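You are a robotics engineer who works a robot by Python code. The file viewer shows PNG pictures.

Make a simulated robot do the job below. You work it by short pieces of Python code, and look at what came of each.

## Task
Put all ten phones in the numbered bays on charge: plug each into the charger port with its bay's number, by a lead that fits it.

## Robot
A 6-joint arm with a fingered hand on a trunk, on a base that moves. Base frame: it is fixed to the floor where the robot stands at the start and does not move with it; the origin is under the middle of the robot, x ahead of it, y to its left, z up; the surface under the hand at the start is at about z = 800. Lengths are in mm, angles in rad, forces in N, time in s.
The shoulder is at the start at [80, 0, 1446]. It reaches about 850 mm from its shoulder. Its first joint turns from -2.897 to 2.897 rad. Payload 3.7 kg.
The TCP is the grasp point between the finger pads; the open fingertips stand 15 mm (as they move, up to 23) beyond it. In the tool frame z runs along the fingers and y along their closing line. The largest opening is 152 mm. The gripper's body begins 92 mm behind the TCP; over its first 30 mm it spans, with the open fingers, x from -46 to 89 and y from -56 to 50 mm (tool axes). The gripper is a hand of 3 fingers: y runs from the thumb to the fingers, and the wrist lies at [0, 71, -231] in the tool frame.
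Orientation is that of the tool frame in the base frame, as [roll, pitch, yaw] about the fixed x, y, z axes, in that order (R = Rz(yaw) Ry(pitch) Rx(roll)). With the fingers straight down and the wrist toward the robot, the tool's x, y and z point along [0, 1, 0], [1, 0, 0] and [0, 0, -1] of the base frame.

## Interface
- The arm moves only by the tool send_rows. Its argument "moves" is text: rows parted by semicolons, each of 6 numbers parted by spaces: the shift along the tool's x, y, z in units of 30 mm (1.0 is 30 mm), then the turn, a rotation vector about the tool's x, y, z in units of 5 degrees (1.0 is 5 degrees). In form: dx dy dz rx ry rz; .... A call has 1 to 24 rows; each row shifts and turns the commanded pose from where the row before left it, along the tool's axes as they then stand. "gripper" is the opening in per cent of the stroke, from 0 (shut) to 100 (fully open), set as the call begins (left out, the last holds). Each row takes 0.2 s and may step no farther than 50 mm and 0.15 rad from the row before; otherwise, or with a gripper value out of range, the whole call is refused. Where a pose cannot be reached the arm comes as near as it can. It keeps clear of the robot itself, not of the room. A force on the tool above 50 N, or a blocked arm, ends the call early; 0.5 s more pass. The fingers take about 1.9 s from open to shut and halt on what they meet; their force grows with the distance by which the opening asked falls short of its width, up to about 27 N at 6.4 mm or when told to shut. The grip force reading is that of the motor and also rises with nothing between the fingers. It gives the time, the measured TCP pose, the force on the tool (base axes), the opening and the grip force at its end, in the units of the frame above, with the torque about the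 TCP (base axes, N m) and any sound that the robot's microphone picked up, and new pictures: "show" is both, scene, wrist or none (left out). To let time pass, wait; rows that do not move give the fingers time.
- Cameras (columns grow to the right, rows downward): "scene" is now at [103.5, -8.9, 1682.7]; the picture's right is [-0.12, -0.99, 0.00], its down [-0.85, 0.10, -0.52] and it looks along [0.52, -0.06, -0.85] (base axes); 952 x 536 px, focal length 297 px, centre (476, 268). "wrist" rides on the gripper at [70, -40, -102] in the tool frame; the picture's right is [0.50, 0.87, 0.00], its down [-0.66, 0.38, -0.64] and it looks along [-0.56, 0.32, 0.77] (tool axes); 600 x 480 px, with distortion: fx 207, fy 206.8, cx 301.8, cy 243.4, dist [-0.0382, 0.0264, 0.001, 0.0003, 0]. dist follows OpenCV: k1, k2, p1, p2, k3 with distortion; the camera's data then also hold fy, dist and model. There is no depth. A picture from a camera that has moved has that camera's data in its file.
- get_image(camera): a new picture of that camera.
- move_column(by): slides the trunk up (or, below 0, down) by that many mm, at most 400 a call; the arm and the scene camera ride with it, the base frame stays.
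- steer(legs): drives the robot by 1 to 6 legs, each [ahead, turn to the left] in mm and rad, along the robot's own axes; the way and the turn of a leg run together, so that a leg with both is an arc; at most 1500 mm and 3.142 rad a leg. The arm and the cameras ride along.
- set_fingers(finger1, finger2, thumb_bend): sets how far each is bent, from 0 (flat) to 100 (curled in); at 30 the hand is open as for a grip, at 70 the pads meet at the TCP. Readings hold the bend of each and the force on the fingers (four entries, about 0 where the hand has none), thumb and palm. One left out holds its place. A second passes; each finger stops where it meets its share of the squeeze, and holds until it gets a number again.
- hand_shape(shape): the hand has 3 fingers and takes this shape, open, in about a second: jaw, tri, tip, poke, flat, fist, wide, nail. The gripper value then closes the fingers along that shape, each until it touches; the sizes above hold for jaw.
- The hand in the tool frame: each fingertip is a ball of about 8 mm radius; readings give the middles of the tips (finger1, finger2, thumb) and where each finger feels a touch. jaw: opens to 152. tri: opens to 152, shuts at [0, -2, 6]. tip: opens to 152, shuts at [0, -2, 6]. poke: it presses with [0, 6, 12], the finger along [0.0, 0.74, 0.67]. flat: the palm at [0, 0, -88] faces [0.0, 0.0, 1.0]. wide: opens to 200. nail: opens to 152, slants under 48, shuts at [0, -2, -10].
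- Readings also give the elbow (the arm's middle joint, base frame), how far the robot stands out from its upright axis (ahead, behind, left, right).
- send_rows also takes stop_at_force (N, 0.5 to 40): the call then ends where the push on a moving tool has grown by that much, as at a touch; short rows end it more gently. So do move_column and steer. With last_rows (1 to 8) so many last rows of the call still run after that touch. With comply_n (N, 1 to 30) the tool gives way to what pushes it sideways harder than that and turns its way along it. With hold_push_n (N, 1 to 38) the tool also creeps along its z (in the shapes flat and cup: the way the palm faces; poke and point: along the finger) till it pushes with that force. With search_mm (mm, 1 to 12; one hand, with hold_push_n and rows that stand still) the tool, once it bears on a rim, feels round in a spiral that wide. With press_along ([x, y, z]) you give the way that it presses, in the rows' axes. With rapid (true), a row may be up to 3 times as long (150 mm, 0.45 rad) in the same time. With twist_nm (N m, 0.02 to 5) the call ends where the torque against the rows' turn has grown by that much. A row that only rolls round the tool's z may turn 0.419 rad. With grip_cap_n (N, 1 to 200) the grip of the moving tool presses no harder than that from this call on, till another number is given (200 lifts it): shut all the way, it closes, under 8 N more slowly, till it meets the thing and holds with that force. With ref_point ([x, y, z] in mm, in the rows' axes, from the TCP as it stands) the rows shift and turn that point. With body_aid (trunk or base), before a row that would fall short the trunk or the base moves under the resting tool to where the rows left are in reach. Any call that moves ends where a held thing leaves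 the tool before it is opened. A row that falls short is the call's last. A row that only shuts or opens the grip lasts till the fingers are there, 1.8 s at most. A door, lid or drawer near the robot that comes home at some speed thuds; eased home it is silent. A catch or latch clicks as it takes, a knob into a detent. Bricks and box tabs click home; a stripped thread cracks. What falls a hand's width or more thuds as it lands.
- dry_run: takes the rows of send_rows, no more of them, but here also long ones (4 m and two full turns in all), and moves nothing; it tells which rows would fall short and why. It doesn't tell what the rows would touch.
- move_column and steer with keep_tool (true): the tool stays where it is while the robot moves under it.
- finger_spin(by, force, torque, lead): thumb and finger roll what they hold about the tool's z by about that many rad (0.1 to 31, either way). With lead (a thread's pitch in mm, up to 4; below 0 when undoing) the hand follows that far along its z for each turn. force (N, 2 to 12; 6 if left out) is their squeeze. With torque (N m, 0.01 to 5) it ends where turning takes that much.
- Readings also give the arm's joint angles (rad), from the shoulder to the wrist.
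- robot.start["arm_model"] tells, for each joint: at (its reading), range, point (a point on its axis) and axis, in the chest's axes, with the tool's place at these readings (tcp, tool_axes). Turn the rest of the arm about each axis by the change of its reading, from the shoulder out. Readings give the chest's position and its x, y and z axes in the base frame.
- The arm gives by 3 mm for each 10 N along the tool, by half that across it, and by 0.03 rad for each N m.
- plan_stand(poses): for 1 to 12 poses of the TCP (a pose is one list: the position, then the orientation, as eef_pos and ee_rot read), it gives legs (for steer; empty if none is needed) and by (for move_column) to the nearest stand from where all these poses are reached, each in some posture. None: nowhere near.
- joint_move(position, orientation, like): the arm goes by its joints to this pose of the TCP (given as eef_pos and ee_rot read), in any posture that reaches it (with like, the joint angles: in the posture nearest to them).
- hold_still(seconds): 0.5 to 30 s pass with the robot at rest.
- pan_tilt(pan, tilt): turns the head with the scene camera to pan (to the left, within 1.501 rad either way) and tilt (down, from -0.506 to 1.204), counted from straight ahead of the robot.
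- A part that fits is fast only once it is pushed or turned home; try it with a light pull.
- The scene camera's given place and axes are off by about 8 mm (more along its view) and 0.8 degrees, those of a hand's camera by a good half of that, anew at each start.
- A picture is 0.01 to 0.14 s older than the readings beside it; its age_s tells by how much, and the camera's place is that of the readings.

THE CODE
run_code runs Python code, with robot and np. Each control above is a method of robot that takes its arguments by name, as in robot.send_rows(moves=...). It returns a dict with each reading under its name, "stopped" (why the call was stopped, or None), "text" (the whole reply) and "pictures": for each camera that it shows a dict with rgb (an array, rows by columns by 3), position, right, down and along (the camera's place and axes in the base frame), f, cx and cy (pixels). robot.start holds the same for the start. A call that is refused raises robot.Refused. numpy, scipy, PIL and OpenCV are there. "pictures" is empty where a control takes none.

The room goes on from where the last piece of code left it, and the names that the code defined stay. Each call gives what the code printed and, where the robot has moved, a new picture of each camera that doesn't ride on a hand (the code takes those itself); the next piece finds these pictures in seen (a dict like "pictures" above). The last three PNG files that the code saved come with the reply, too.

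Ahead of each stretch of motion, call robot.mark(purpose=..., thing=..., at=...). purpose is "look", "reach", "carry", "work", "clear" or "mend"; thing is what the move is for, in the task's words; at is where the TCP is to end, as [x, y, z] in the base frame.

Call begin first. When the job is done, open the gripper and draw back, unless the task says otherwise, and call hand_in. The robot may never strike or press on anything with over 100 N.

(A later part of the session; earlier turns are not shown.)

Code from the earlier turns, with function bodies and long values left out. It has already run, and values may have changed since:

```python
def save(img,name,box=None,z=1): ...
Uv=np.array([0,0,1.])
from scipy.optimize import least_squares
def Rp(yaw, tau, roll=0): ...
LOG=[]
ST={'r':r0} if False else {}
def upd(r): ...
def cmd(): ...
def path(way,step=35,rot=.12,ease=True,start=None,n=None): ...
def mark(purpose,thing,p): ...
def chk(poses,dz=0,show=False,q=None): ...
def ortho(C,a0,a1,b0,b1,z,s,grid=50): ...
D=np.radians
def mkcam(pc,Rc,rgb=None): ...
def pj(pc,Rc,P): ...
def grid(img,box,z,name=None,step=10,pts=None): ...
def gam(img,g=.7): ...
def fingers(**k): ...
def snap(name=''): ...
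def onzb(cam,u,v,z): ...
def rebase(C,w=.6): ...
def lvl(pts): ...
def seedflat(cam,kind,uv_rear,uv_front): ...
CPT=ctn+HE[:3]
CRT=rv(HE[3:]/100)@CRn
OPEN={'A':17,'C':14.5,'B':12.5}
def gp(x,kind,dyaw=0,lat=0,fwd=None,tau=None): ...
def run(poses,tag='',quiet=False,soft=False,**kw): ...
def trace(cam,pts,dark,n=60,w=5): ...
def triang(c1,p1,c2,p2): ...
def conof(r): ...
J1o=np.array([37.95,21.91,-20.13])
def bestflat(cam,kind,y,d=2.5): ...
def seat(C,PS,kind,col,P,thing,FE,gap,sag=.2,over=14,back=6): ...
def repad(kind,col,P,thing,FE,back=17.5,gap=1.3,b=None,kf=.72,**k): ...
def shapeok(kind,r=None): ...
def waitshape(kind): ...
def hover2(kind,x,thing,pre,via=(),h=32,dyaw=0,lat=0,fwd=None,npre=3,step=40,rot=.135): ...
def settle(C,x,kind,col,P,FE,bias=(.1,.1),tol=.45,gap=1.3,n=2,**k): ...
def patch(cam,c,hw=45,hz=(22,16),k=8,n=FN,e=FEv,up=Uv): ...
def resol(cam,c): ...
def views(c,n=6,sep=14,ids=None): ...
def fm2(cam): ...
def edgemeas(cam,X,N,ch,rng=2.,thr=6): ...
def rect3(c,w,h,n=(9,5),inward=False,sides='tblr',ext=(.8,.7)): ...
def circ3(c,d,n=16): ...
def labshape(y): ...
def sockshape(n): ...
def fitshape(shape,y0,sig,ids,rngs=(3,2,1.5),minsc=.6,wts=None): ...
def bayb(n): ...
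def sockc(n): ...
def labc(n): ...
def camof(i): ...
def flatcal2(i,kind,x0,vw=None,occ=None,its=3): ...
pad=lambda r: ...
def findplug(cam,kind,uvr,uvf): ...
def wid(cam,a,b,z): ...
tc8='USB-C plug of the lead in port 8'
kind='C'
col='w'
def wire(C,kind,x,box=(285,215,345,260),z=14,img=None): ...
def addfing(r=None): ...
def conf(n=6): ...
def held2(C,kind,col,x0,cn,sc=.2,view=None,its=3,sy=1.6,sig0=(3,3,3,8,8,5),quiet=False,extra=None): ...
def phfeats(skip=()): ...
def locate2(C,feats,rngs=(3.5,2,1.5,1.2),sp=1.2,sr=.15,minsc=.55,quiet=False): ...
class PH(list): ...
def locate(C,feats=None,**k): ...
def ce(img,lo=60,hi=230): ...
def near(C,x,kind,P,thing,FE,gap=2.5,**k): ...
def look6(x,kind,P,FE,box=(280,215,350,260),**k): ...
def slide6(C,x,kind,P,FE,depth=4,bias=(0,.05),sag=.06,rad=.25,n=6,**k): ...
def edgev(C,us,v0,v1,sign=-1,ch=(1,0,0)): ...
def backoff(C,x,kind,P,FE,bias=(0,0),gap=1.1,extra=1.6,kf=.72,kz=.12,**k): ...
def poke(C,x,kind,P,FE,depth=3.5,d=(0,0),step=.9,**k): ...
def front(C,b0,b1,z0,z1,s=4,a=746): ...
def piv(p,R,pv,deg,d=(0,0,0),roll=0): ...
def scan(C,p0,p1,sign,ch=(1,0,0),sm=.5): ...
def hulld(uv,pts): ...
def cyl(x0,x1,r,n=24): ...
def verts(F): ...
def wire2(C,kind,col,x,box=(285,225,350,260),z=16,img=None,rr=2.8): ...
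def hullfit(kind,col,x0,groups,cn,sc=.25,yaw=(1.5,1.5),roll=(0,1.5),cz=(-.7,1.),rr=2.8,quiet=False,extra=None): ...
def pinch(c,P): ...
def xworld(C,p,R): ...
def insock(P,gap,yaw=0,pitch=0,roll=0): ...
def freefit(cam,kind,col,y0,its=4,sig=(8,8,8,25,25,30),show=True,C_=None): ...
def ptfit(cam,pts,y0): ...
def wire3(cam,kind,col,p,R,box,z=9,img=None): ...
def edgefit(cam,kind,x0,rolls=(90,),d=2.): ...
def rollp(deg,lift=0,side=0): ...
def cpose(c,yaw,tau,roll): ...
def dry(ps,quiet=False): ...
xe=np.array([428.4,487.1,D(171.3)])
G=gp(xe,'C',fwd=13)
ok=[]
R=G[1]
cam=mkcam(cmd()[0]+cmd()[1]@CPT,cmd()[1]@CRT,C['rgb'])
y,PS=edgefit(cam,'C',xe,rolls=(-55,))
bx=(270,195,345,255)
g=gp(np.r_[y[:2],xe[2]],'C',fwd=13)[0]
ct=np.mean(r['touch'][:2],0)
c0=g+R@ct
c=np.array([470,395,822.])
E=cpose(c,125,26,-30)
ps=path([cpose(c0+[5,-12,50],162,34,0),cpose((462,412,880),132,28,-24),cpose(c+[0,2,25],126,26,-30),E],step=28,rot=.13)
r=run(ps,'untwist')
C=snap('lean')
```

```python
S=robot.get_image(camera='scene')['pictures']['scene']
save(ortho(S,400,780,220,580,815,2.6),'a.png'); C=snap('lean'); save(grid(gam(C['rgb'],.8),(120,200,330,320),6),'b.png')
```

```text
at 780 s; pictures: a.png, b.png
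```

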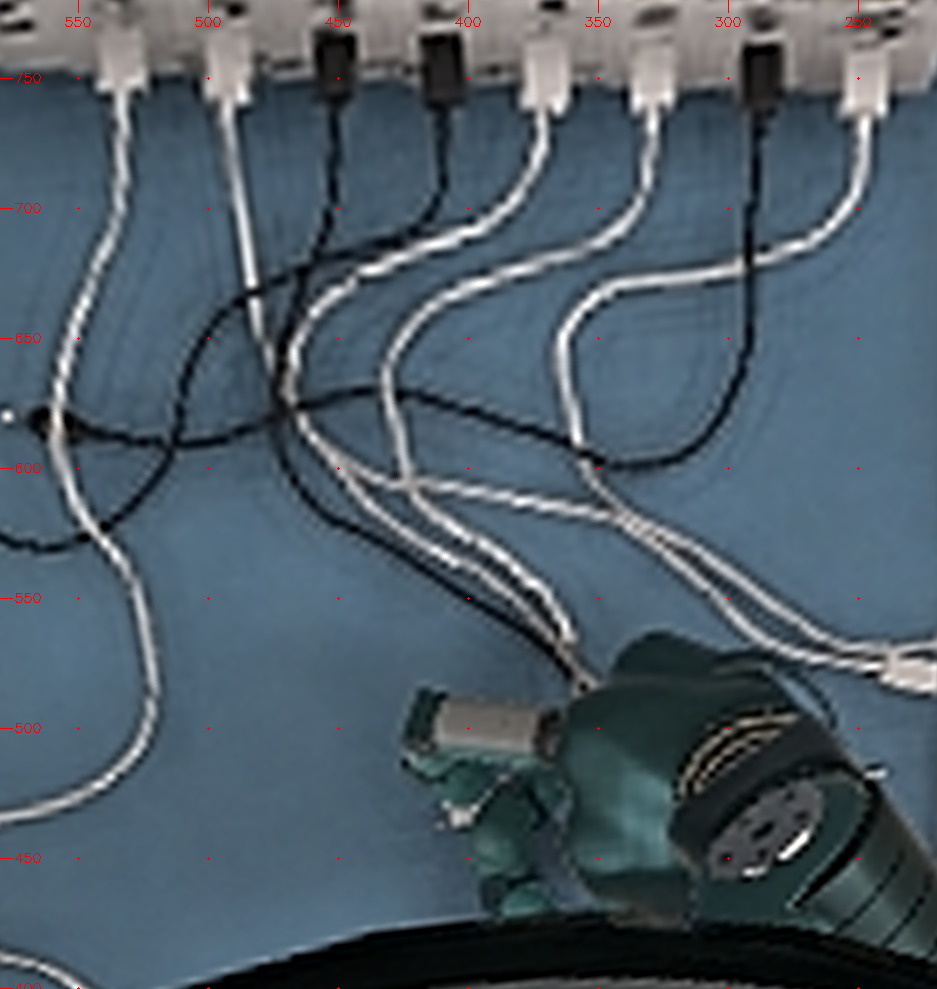

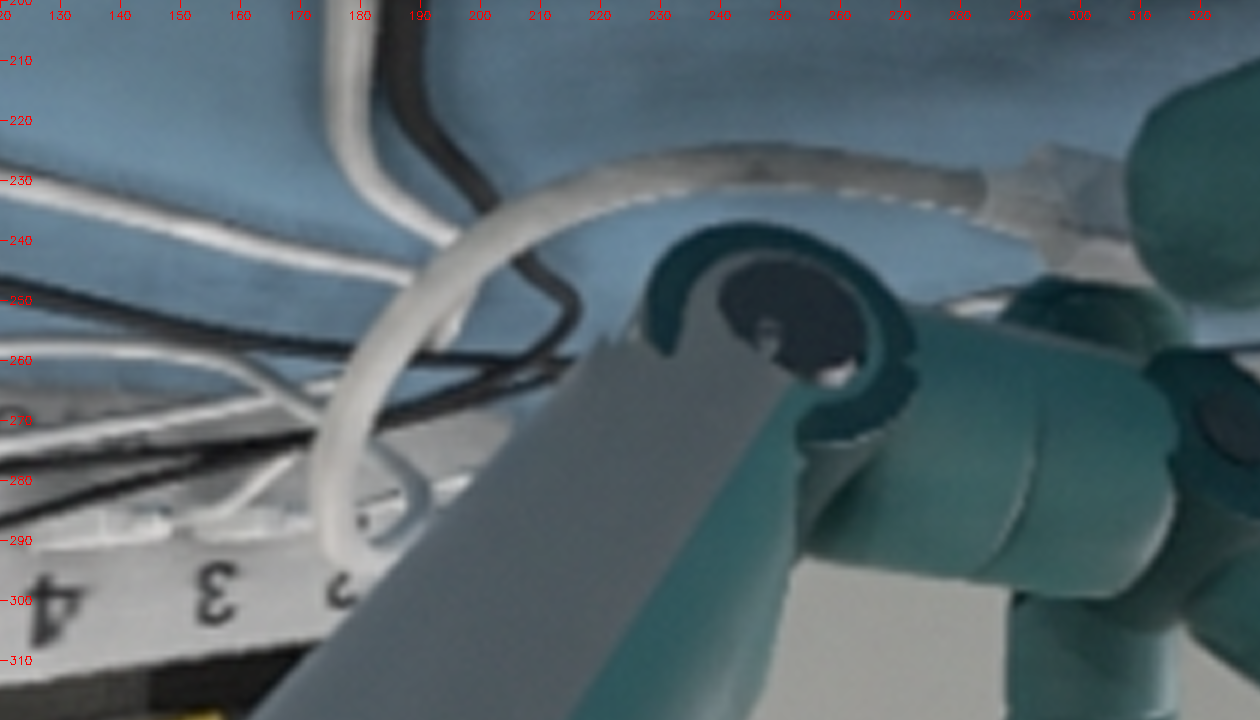

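```python
done=False
for c,yw,tau,rl in (((492,432,824),105,30,-30),((492,432,824),110,32,-28),((495,430,824),112,34,-25),((490,430,822),115,34,-22)):
    E=cpose(c,yw,tau,rl); ps=path([E],step=14,rot=.08)
    if dry(ps): done=True; break
print(c,yw,tau,rl,done)
if done:
    mark('mend',tc8,E[0]); r=run(ps,'untwist'); r=upd(robot.hold_still(seconds=1.)); S=robot.get_image(camera='scene')['pictures']['scene']
    save(ortho(S,400,780,220,580,815,2.6),'a.png'); C=snap('lean'); save(gam(C['rgb'],.8),'b.png',z=2)
```

```text
dry: ok
(492, 432, 824) 105 30 -30 True
untwist t 781.7 stop None p [496.7  428.77 817.9 ] err [ 0.05 -0.26  0.46] rerr [ 0.15  0.02 -0.06] F [-0.16  0.12 -0.8 ] ff [15.1, 15.2, 0.0, 0.1, 0.0, 0.0] zc 1472.2
at 783 s; pictures: scene, a.png, b.png
```

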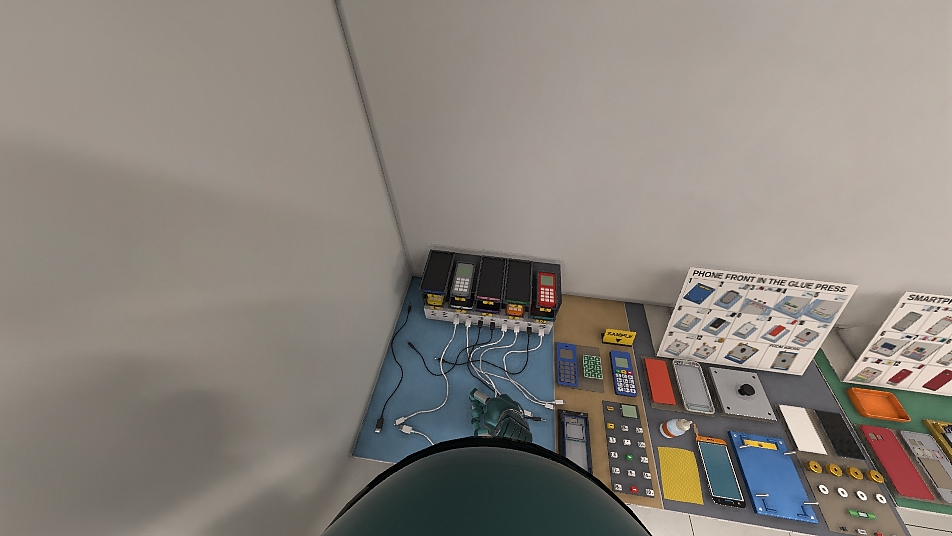

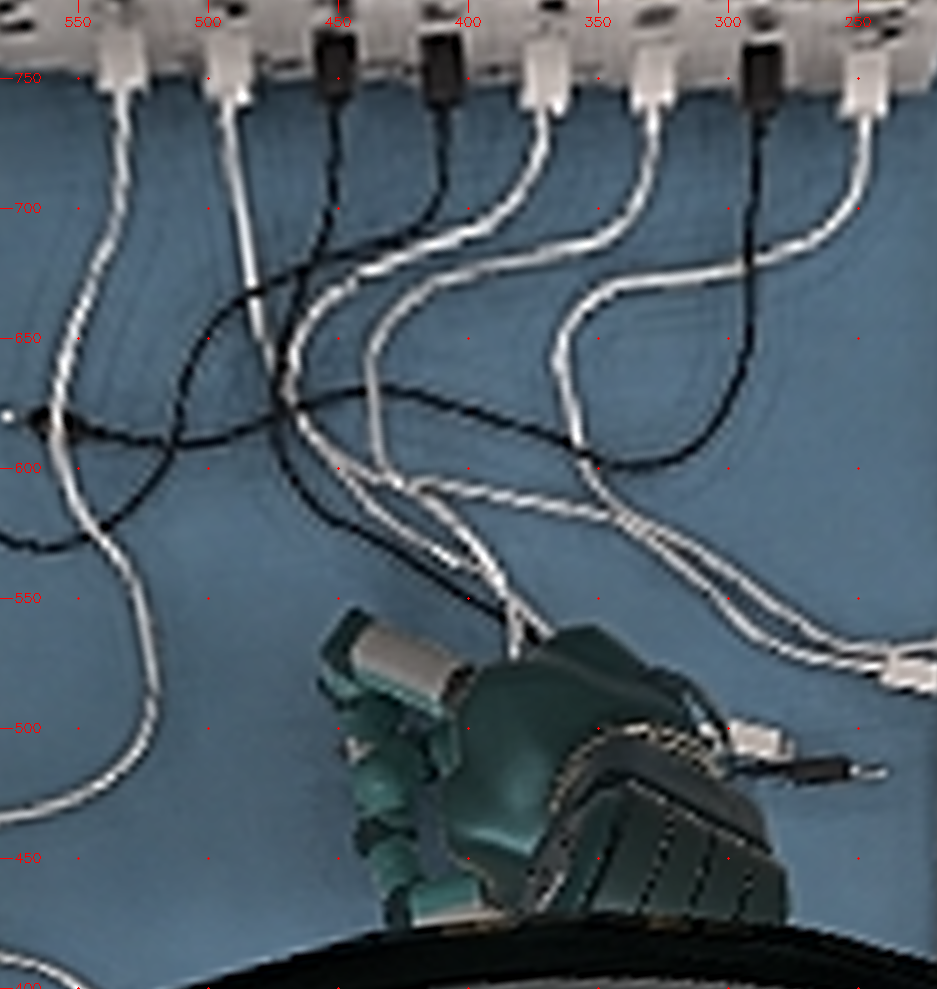

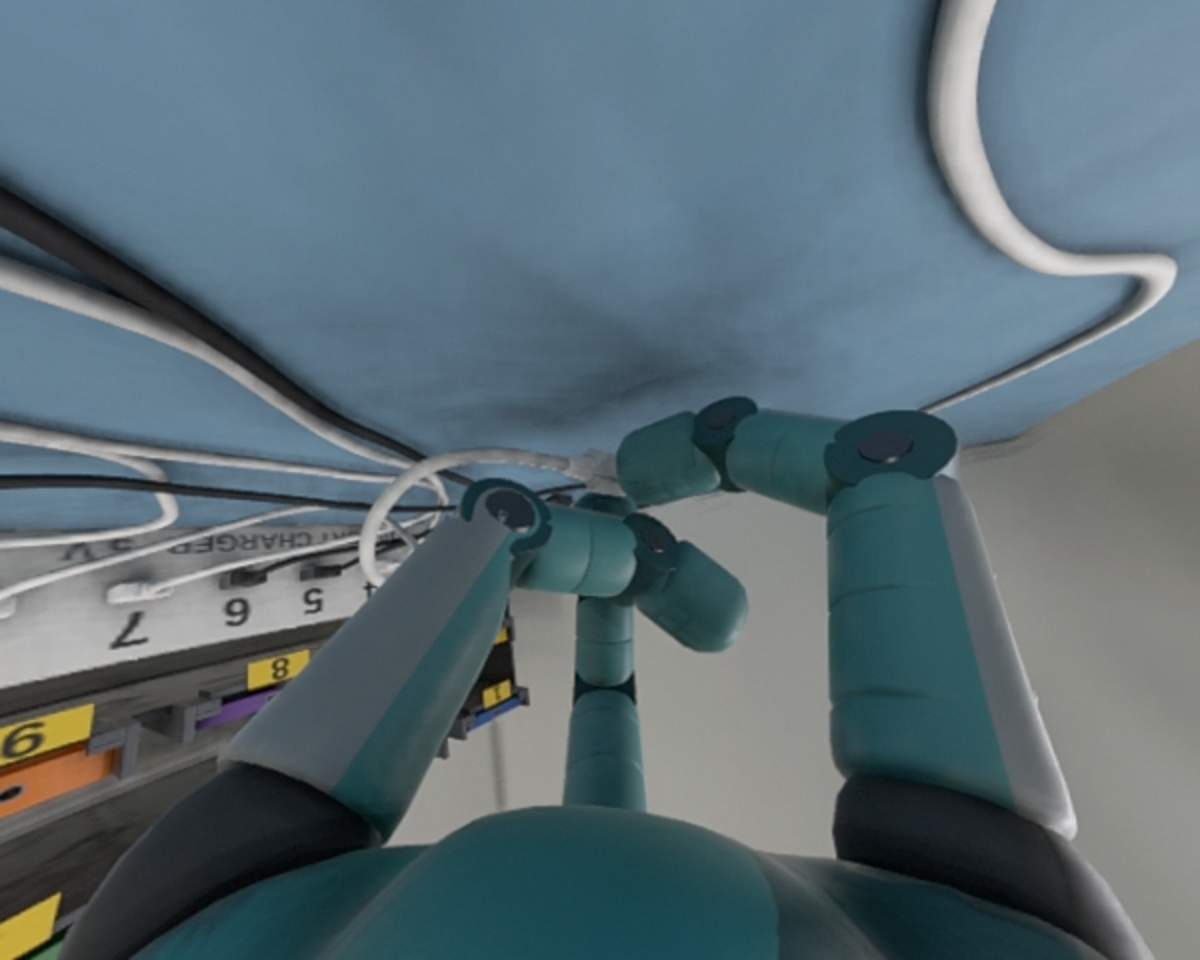

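```python
c=np.array(c,float); l_=np.array([-np.sin(D(yw)),np.cos(D(yw)),0]); f_=np.array([np.cos(D(yw)),np.sin(D(yw)),0])
ps=[cpose(c,yw,30,-30),cpose(c+l_*1.5+Uv*.5,yw,30,-30),cpose(c+l_*4+f_*3+Uv*3,yw,30,-28),cpose(c+l_*6+f_*8+Uv*9,yw,30,-22)]
ps+=path([cpose(c+l_*8+f_*14+Uv*30,yw+8,33,-8),cpose(c+l_*8+f_*14+Uv*52,yw+20,34,0)],start=ps[-1],rot=.13,step=16,ease=False); ps+=ps[-1:]; assert dry(ps)
mark('clear',tc8,ps[-1][0]); r=run(ps,'let go',gripper=OPEN['C'],grip_cap_n=200); fingers(thumb_bend=100)
C=snap('hover'); save(gam(C['rgb'],.8),'b.png',z=2)
```

```text
dry: ok
let go t 784.9 stop None p [483.75 441.44 868.3 ] err [1.11 0.91 0.11] rerr [-0.15 -0.17  0.02] F [ 0.08 -0.06  0.8 ] ff [0.0, 0.0, 0.0, 0.0, 0.0, 0.0] zc 1472.2
fingers None [70.0, 70.0, 100.0] [(19.4, -9.6), (19.2, -9.9), (-28.6, -39.0)] [0.0, 0.0, 0.0, 0.0, 0.1, 0.0]
at 787 s; pictures: scene, b.png
```

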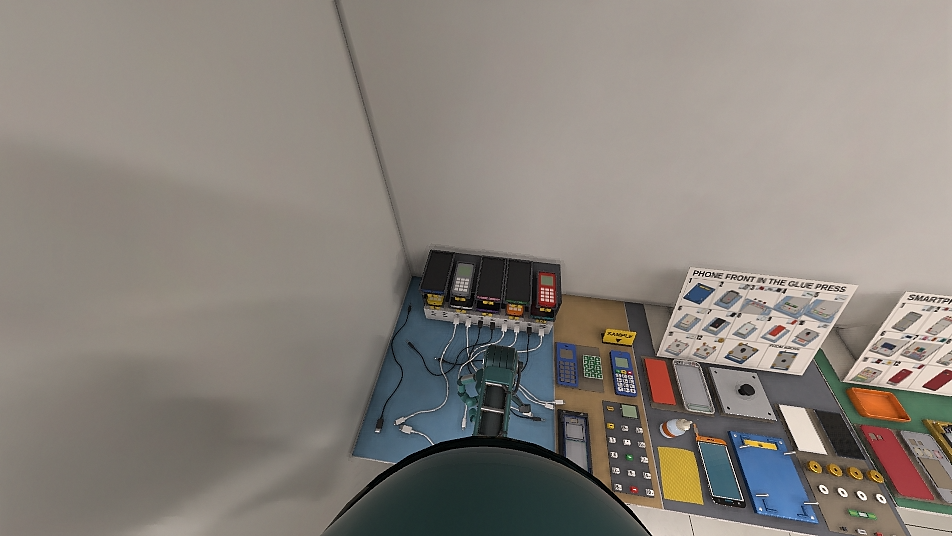

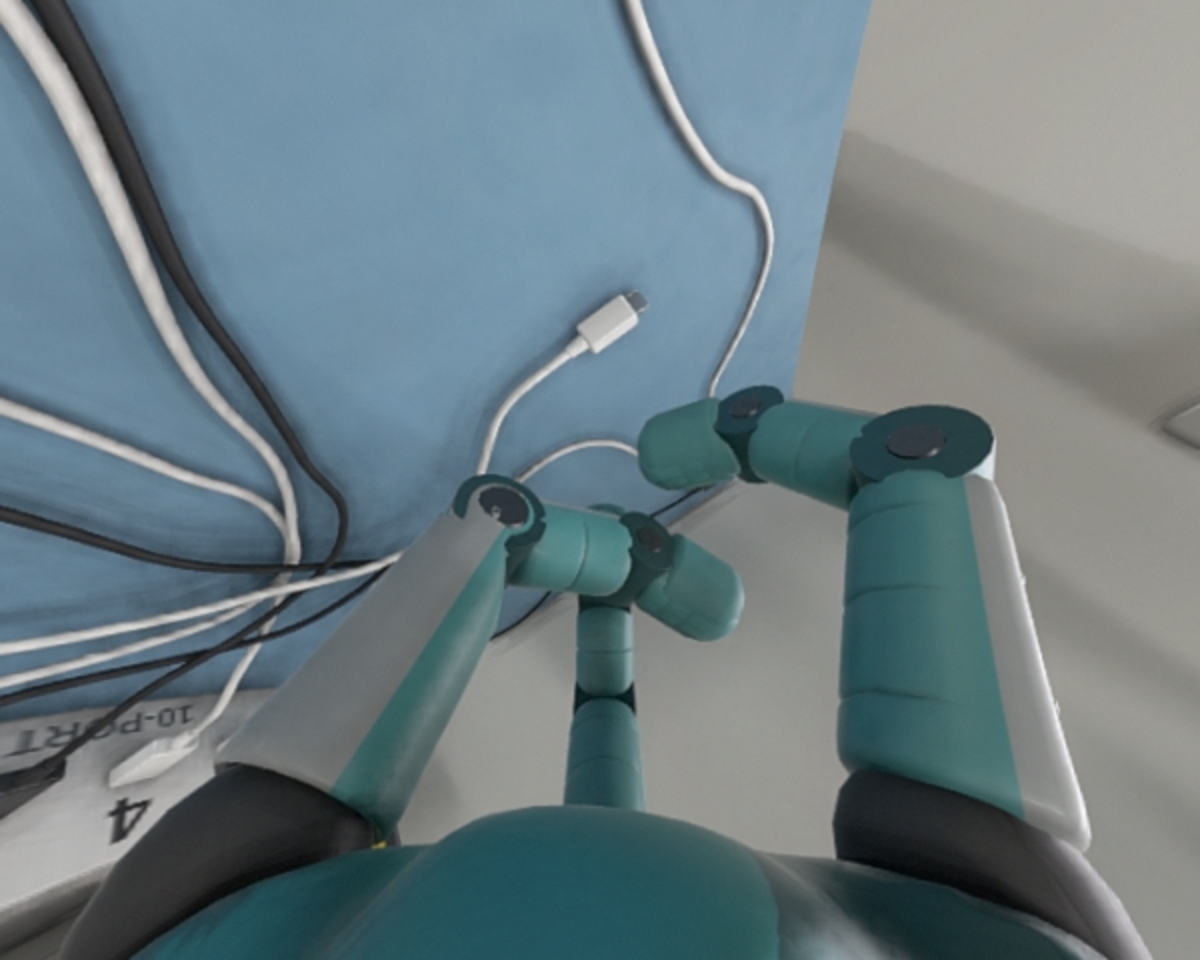

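```python
C=snap('hover'); rebase(C,.7); cam=mkcam(cmd()[0]+cmd()[1]@CPT,cmd()[1]@CRT,C['rgb'])
x0=seedflat(cam,'C',(294,170),(315,154)); print(x0); y,PS=edgefit(cam,'C',x0,rolls=(0,-40,-60))
bx=(275,135,335,190); save(np.hstack([wire3(cam,kind,col,*PS,bx,11),grid(gam(C['rgb'],1.2),bx,11)]),'a.png'); save(ortho(seen['scene'],400,780,220,580,815,2.6),'b.png')
```

```text
[440.87 456.34  -3.09]
[(np.float64(75.3), [441.4, 455.2, -177.5, -0.8, -48.5]), (np.float64(74.1), [441.4, 455.3, -177.6, -0.5, -49.1]), (np.float64(73.4), [441.5, 455.6, -181.5, 2.7, -48.9])]
at 787 s; pictures: a.png, b.png
```

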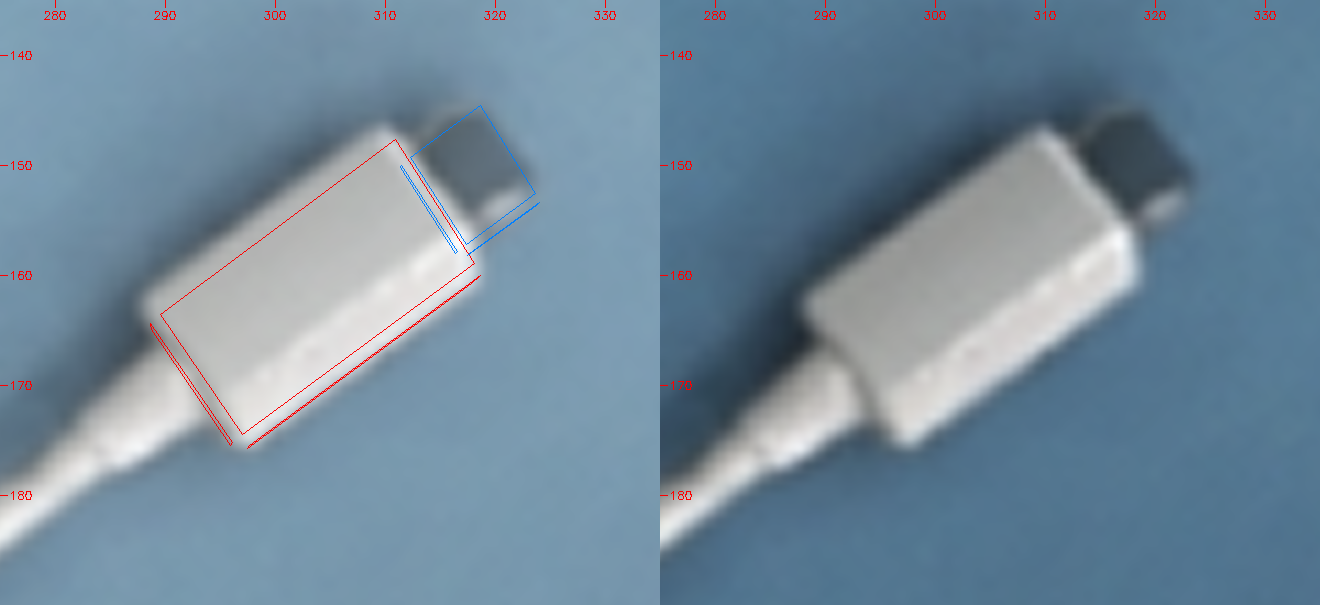

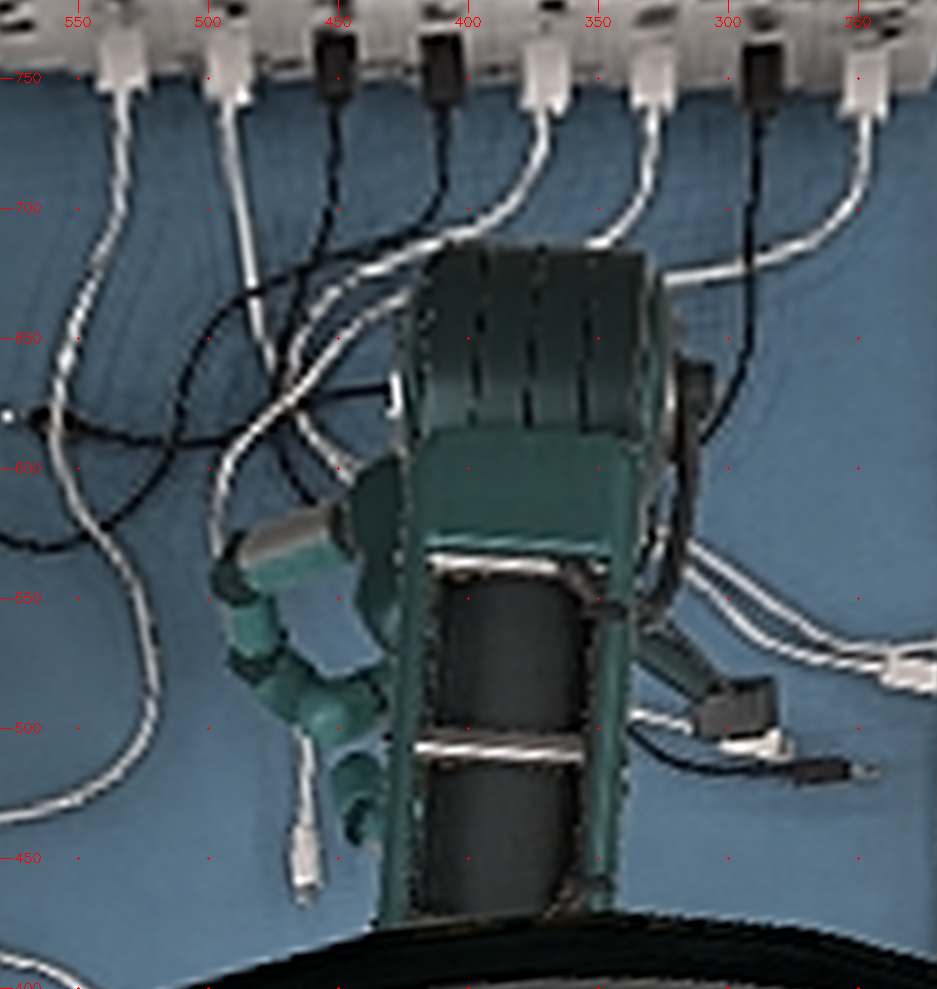

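```python
print(sorted({(l['bend'][2],tuple(l['fingertips'][2][1:])) for l in LOG if l.get('bend') and 71<l['bend'][2]<97})[:40])
r=fingers(thumb_bend=85); print(r['fingertips']); C=snap('thumb'); save(grid(gam(C['rgb'],.8),(200,180,380,330),6),'a.png')
```

```text
[(74.0, (9.4, -11.6)), (94.0, (24.1, -34.7)), (94.0, (24.3, -35.2)), (94.0, (25.2, -34.3)), (94.0, (25.4, -35.5)), (95.0, (24.5, -35.5)), (95.0, (24.8, -34.3)), (95.0, (25.2, -35.6)), (95.0, (25.2, -34.9)), (95.0, (25.3, -35.4)), (95.0, (25.7, -35.2)), (96.0, (25.6, -36.4)), (96.0, (26.0, -36.8))]
fingers None [70.0, 70.0, 87.0] [(19.4, -9.6), (19.2, -9.9), (-16.7, -18.0)] [0.1, 0.0, 0.0, 0.0, 0.1, 0.1]
[[16.8, 9.8, -9.6], [-16.9, 9.2, -9.9], [0.6, 16.7, -18.0]]
at 789 s; pictures: scene, a.png
```

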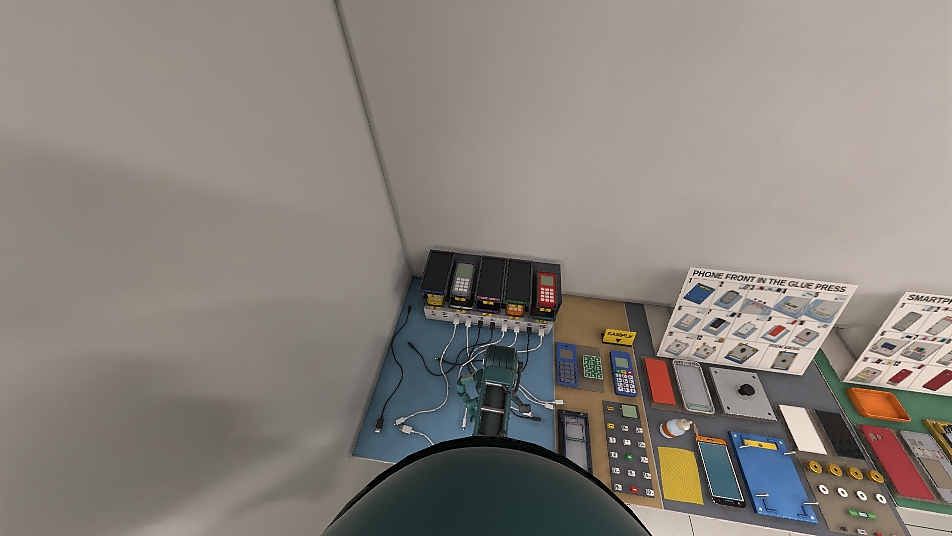

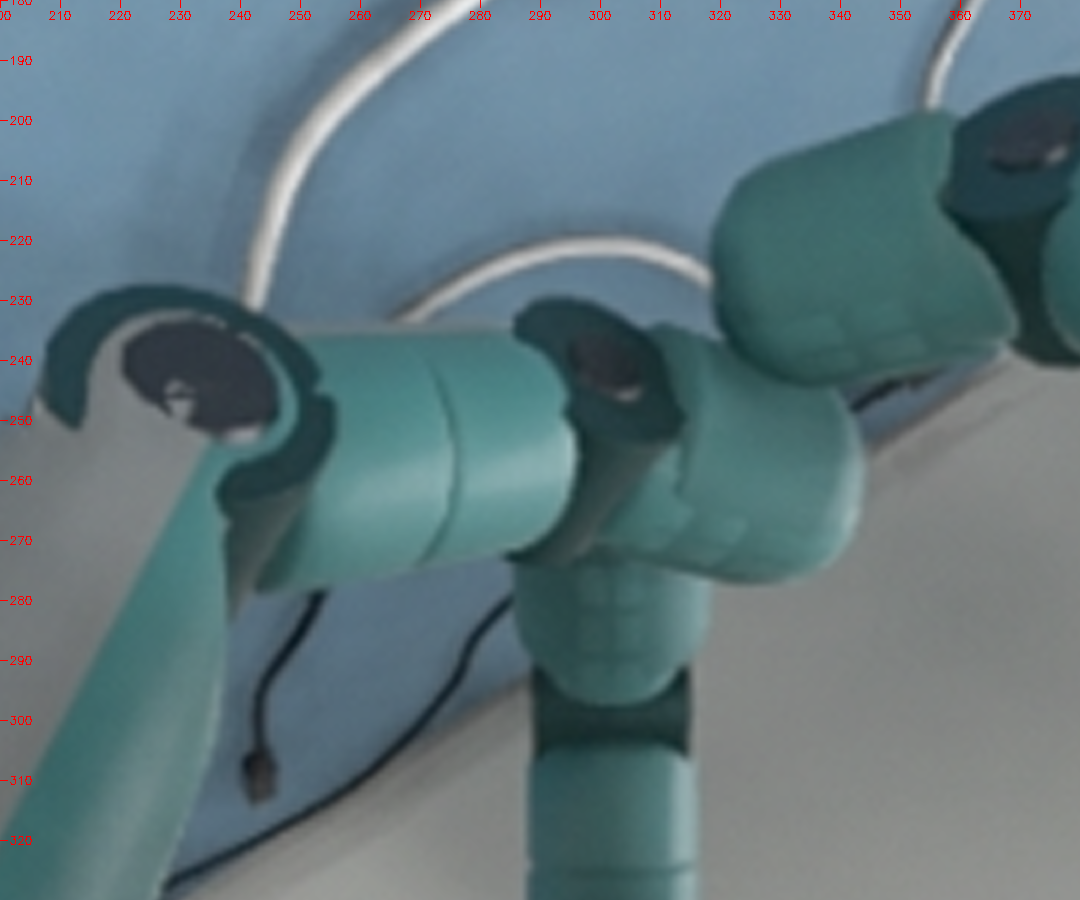

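```python
def backx(uv,xp):
    f=lambda q:(pj(CPT,CRT,np.array([[xp,q[0],q[1]]]))[0]-uv); return least_squares(f,[0,-25.]).x
C=snap('thumb'); save(grid(gam(C['rgb'],.8),(200,180,380,330),6),'a.png')
for xp in (8,9.5,11): print(xp,'J1',backx(np.array([301,241.]),xp),'J2',backx(np.array([233.5,243.]),xp),'| at 100: J1',backx(np.array([326,271.]),xp),'J2',backx(np.array([254,254.]),xp))
print('lower silhouette', [backx(np.array(q,float),3).round(1) for q in ((260,235),(280,235),(292,229.5),(300,230.5),(312,234),(320,236.5))])
r=upd(robot.hold_still(seconds=.5)); print(r['bend'],r['fingertips'])
```

```text
8 J1 [ -3.9  -21.13] J2 [-33.59 -40.25] | at 100: J1 [  9.68 -34.98] J2 [-24.92 -41.78]
9.5 J1 [ -4.75 -23.21] J2 [-33.66 -41.83] | at 100: J1 [  8.48 -36.69] J2 [-25.21 -43.32]
11 J1 [ -5.59 -25.29] J2 [-33.73 -43.41] | at 100: J1 [  7.28 -38.41] J2 [-25.51 -44.85]
lower silhouette [array([-23.4, -23.2]), array([-13.5, -16.9]), array([-6.9, -7.7]), array([-1.8, -5.2]), array([ 6.4, -3.2]), array([12.2, -1.9])]
[70.0, 70.0, 87.0] [[16.8, 9.8, -9.6], [-16.9, 9.2, -9.9], [0.6, 16.7, -18.0]]
at 789 s; pictures: scene, a.png
```

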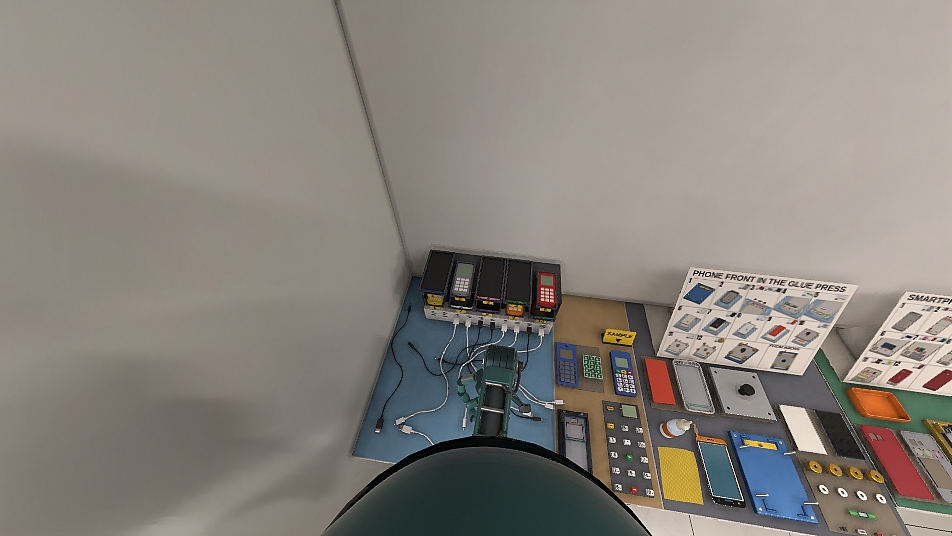

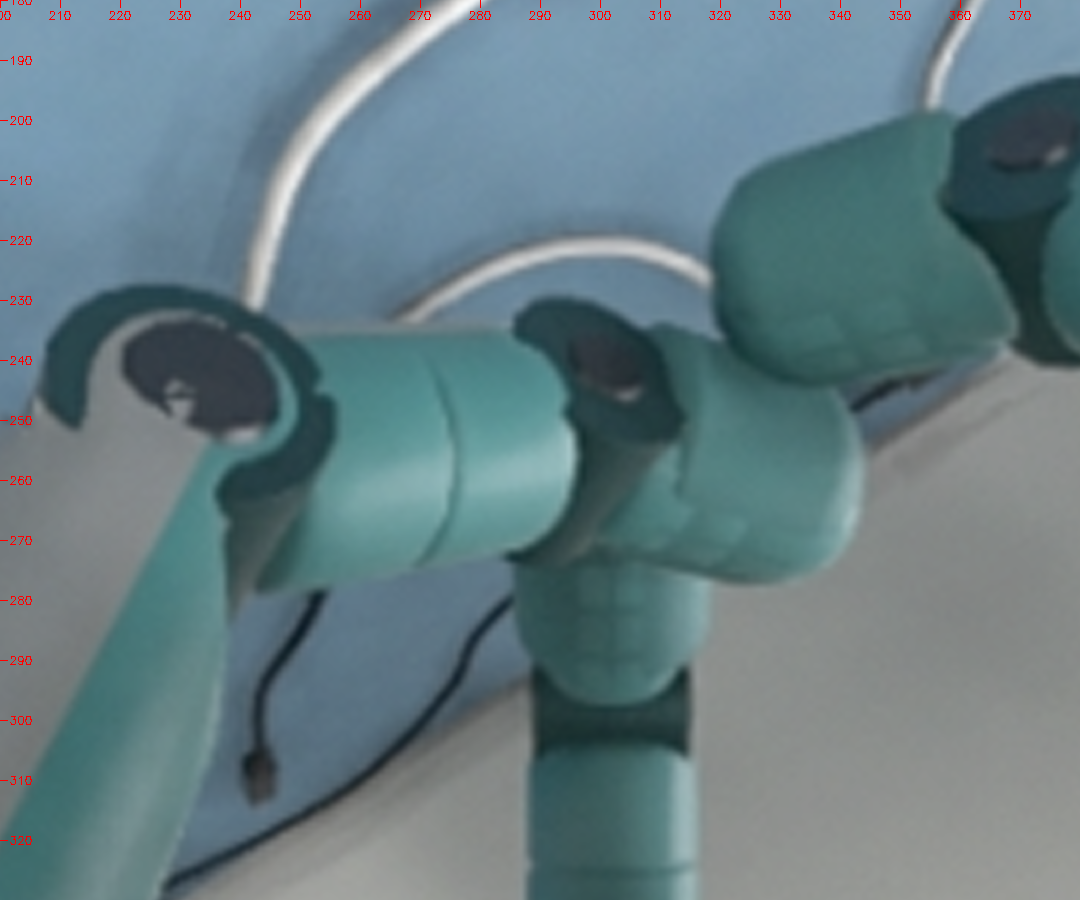

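```python
fingers(thumb_bend=100); C1=snap('hump'); c1=mkcam(cmd()[0]+cmd()[1]@CPT,cmd()[1]@CRT,C1['rgb'])
T=(np.array([556,478,858.]),Rp(D(168),D(24))); ps=path([T],step=20,rot=.12); assert dry(ps)
mark('mend','lead in port 8',T[0]); r=run(ps,'hover'); C=snap('hump'); rebase(C,.7); c2=mkcam(cmd()[0]+cmd()[1]@CPT,cmd()[1]@CRT,C['rgb'])
save(grid(gam(C1['rgb'],.8),(0,100,400,380),3,step=20),'a.png'); save(grid(gam(C['rgb'],.8),(0,100,400,380),3,step=20),'b.png'); save(ortho(robot.get_image(camera='scene')['pictures']['scene'],400,780,220,580,815,2.6),'c.png')
```

```text
fingers None [70.0, 70.0, 100.0] [(19.4, -9.6), (19.2, -9.9), (-29.3, -42.1)] [0.1, 0.1, 0.0, 0.0, 0.0, 0.0]
dry: ok
hover t 792.7 stop None p [556.73 477.16 857.6 ] err [ 0.73 -0.84 -0.4 ] rerr [-0.17  0.02  0.  ] F [-0.22  0.04 -0.7 ] ff [0.0, 0.0, 0.1, 0.1, 0.0, 0.1] zc 1472.2
at 793 s; pictures: scene, a.png, b.png, c.png
```

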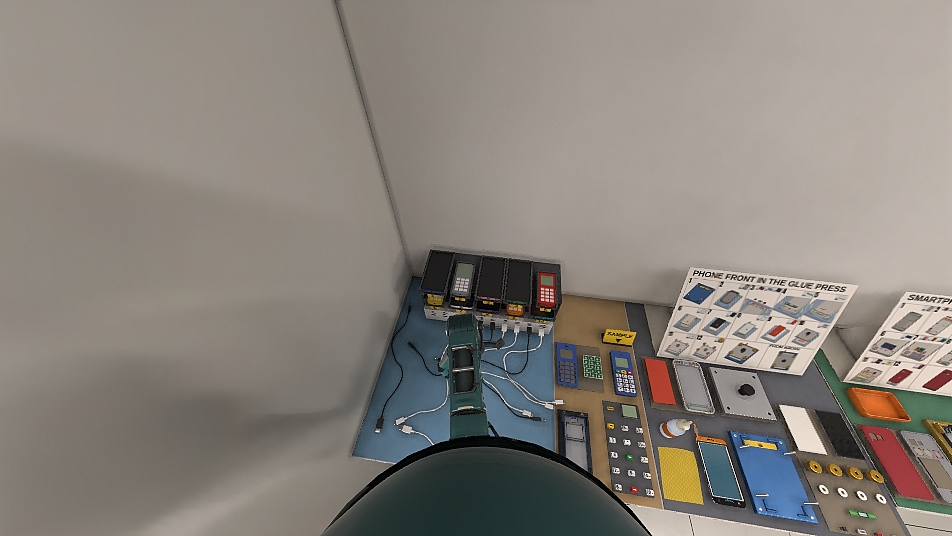

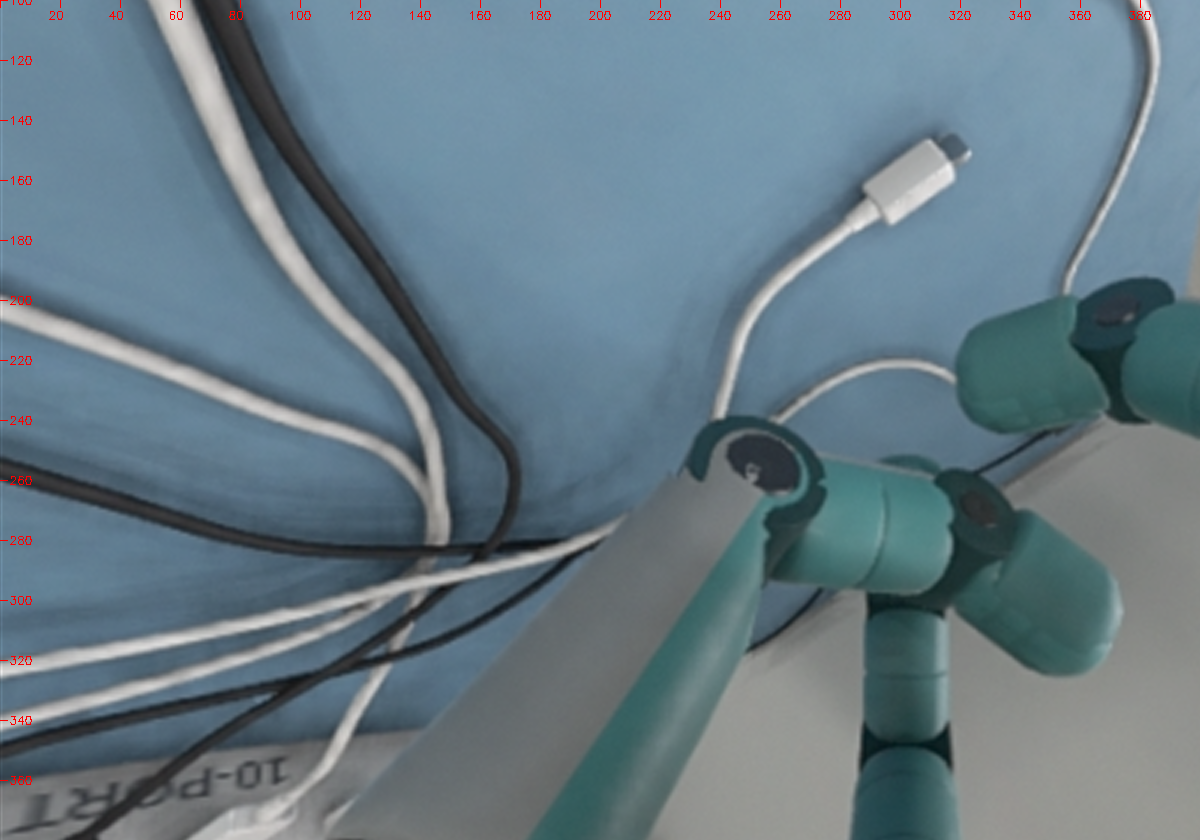

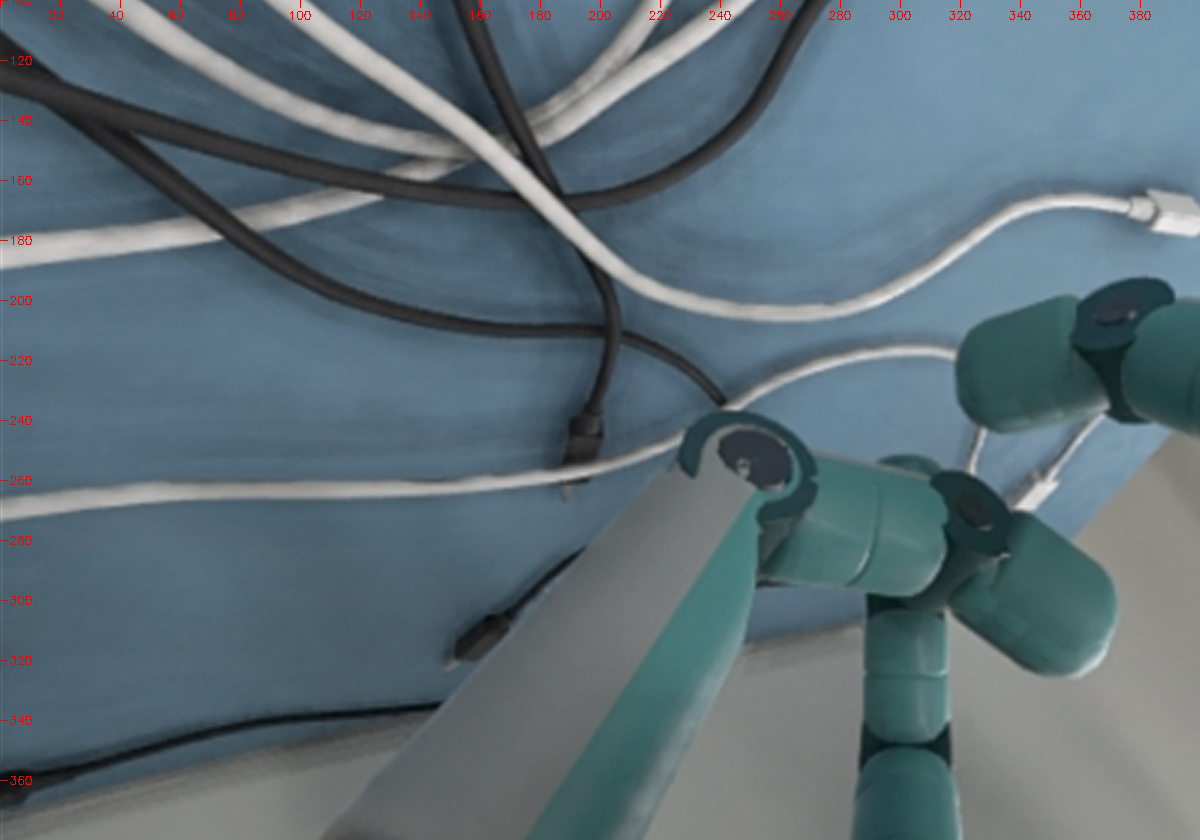

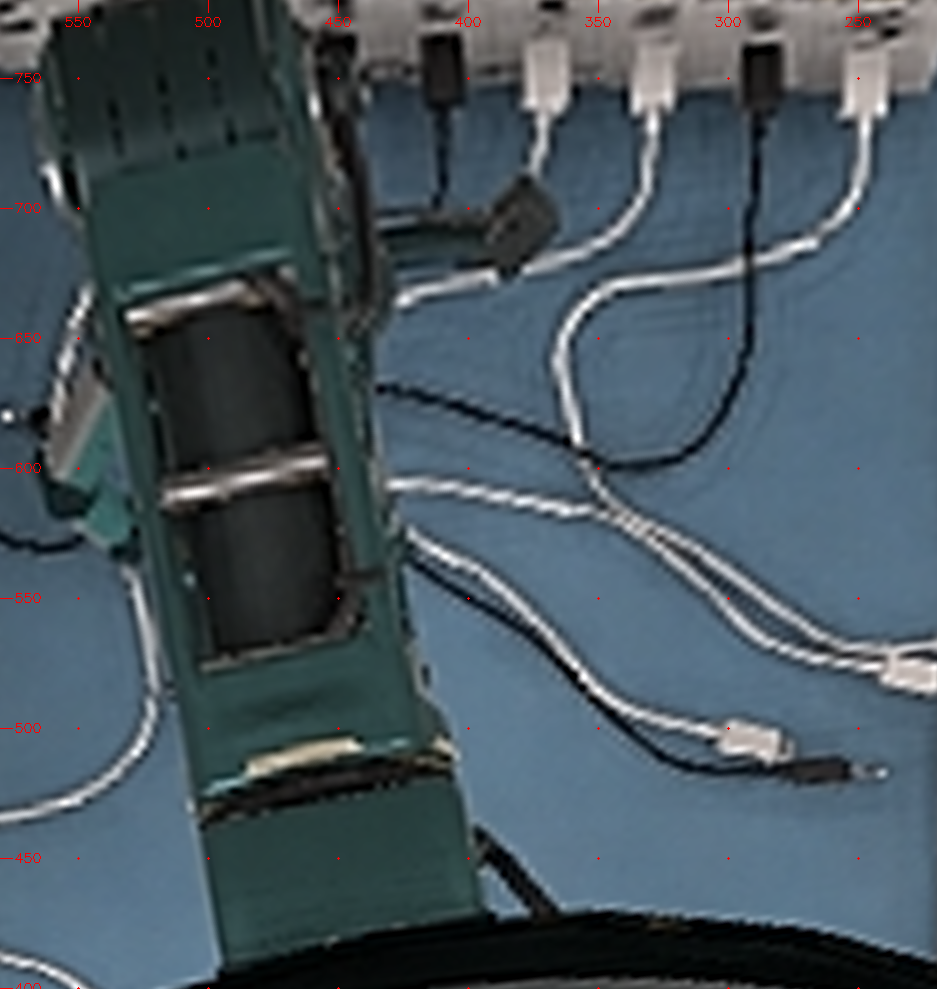

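```python
p2=trace(c2,[(100,106),(130,128),(165,153),(195,183),(220,198),(250,204),(280,202),(305,191),(325,177),(345,168),(370,168)],False,n=22,w=4)
pa=trace(c1,[(281,175),(265,188),(253,201),(246,216),(241,236)],False,n=14,w=4); pb=trace(c1,[(203,276),(170,286),(140,294),(100,304),(50,314),(5,321)],False,n=14,w=3)
print(triang(c1,pa,c2,p2).round(1)[::2]); print(triang(c1,pb,c2,p2).round(1)[:8])
print(np.array([onzb(c2,*q,z) for q in p2[8:17] for z in (812,825)]).round(0).reshape(-1,6))
```

```text
[[472.6 458.6 806.2   3.    3. ]
 [482.1 454.2 810.8   0.1   2.2]
 [491.4 455.5 810.    0.1   2.2]
 [502.8 468.7 799.    0.1  15. ]
 [508.4 454.3 817.2   0.1  13.2]
 [519.4 468.4 811.5   0.1  22. ]
 [528.3 474.6 814.5   0.2   3.2]]
[[585.3 485.9 823.    0.3   1.5]
 [599.3 483.  821.5   0.3   1. ]
 [609.  475.3 821.2   0.3   0.8]
 [616.7 466.6 821.2   0.3   0.5]
 [623.7 458.6 821.2   0.3   0.5]
 [630.9 451.8 821.5   0.3   0.5]
 [639.4 446.8 819.8   0.3   0.5]
 [642.7 439.  821.8   9.7   1.5]]
[[612. 478. 812. 613. 470. 825.]
 [606. 484. 812. 607. 475. 825.]
 [598. 490. 812. 600. 480. 825.]
 [589. 493. 812. 591. 484. 825.]
 [578. 495. 812. 582. 485. 825.]
 [567. 496. 812. 572. 486. 825.]
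 [555. 495. 812. 561. 485. 825.]
 [543. 490. 812. 551. 481. 825.]
 [534. 484. 812. 542. 475. 825.]]
at 793 s; pictures: none, as the robot has not moved
```

```python
R=Rp(D(174),D(24)); R2=Rp(D(168),D(24))
ps=path([(np.array([572,485,826.]),R),(np.array([572,485,808.]),R)],step=12)
ps+=path([(np.array([556,452,808.]),R),(np.array([540,422,801.]),R2),(np.array([528,400,799.8]),R2)],start=ps[-1],step=11); assert dry(ps)
mark('mend','lead in port 8',ps[-1][0]); r=run(ps,'sweep'); upd(robot.hold_still(seconds=1.))
C=snap('swept'); save(gam(C['rgb'],.8),'b.png',z=2)
```

```text
dry: ok
sweep t 796.8 stop None p [525.15 400.33 799.3 ] err [-2.85  0.33 -0.5 ] rerr [0.27 0.16 0.52] F [ 0.38 -0.17 -0.3 ] ff [0.1, 0.1, 0.0, 0.0, 0.0, 0.0] zc 1472.2
at 798 s; pictures: scene, b.png
```

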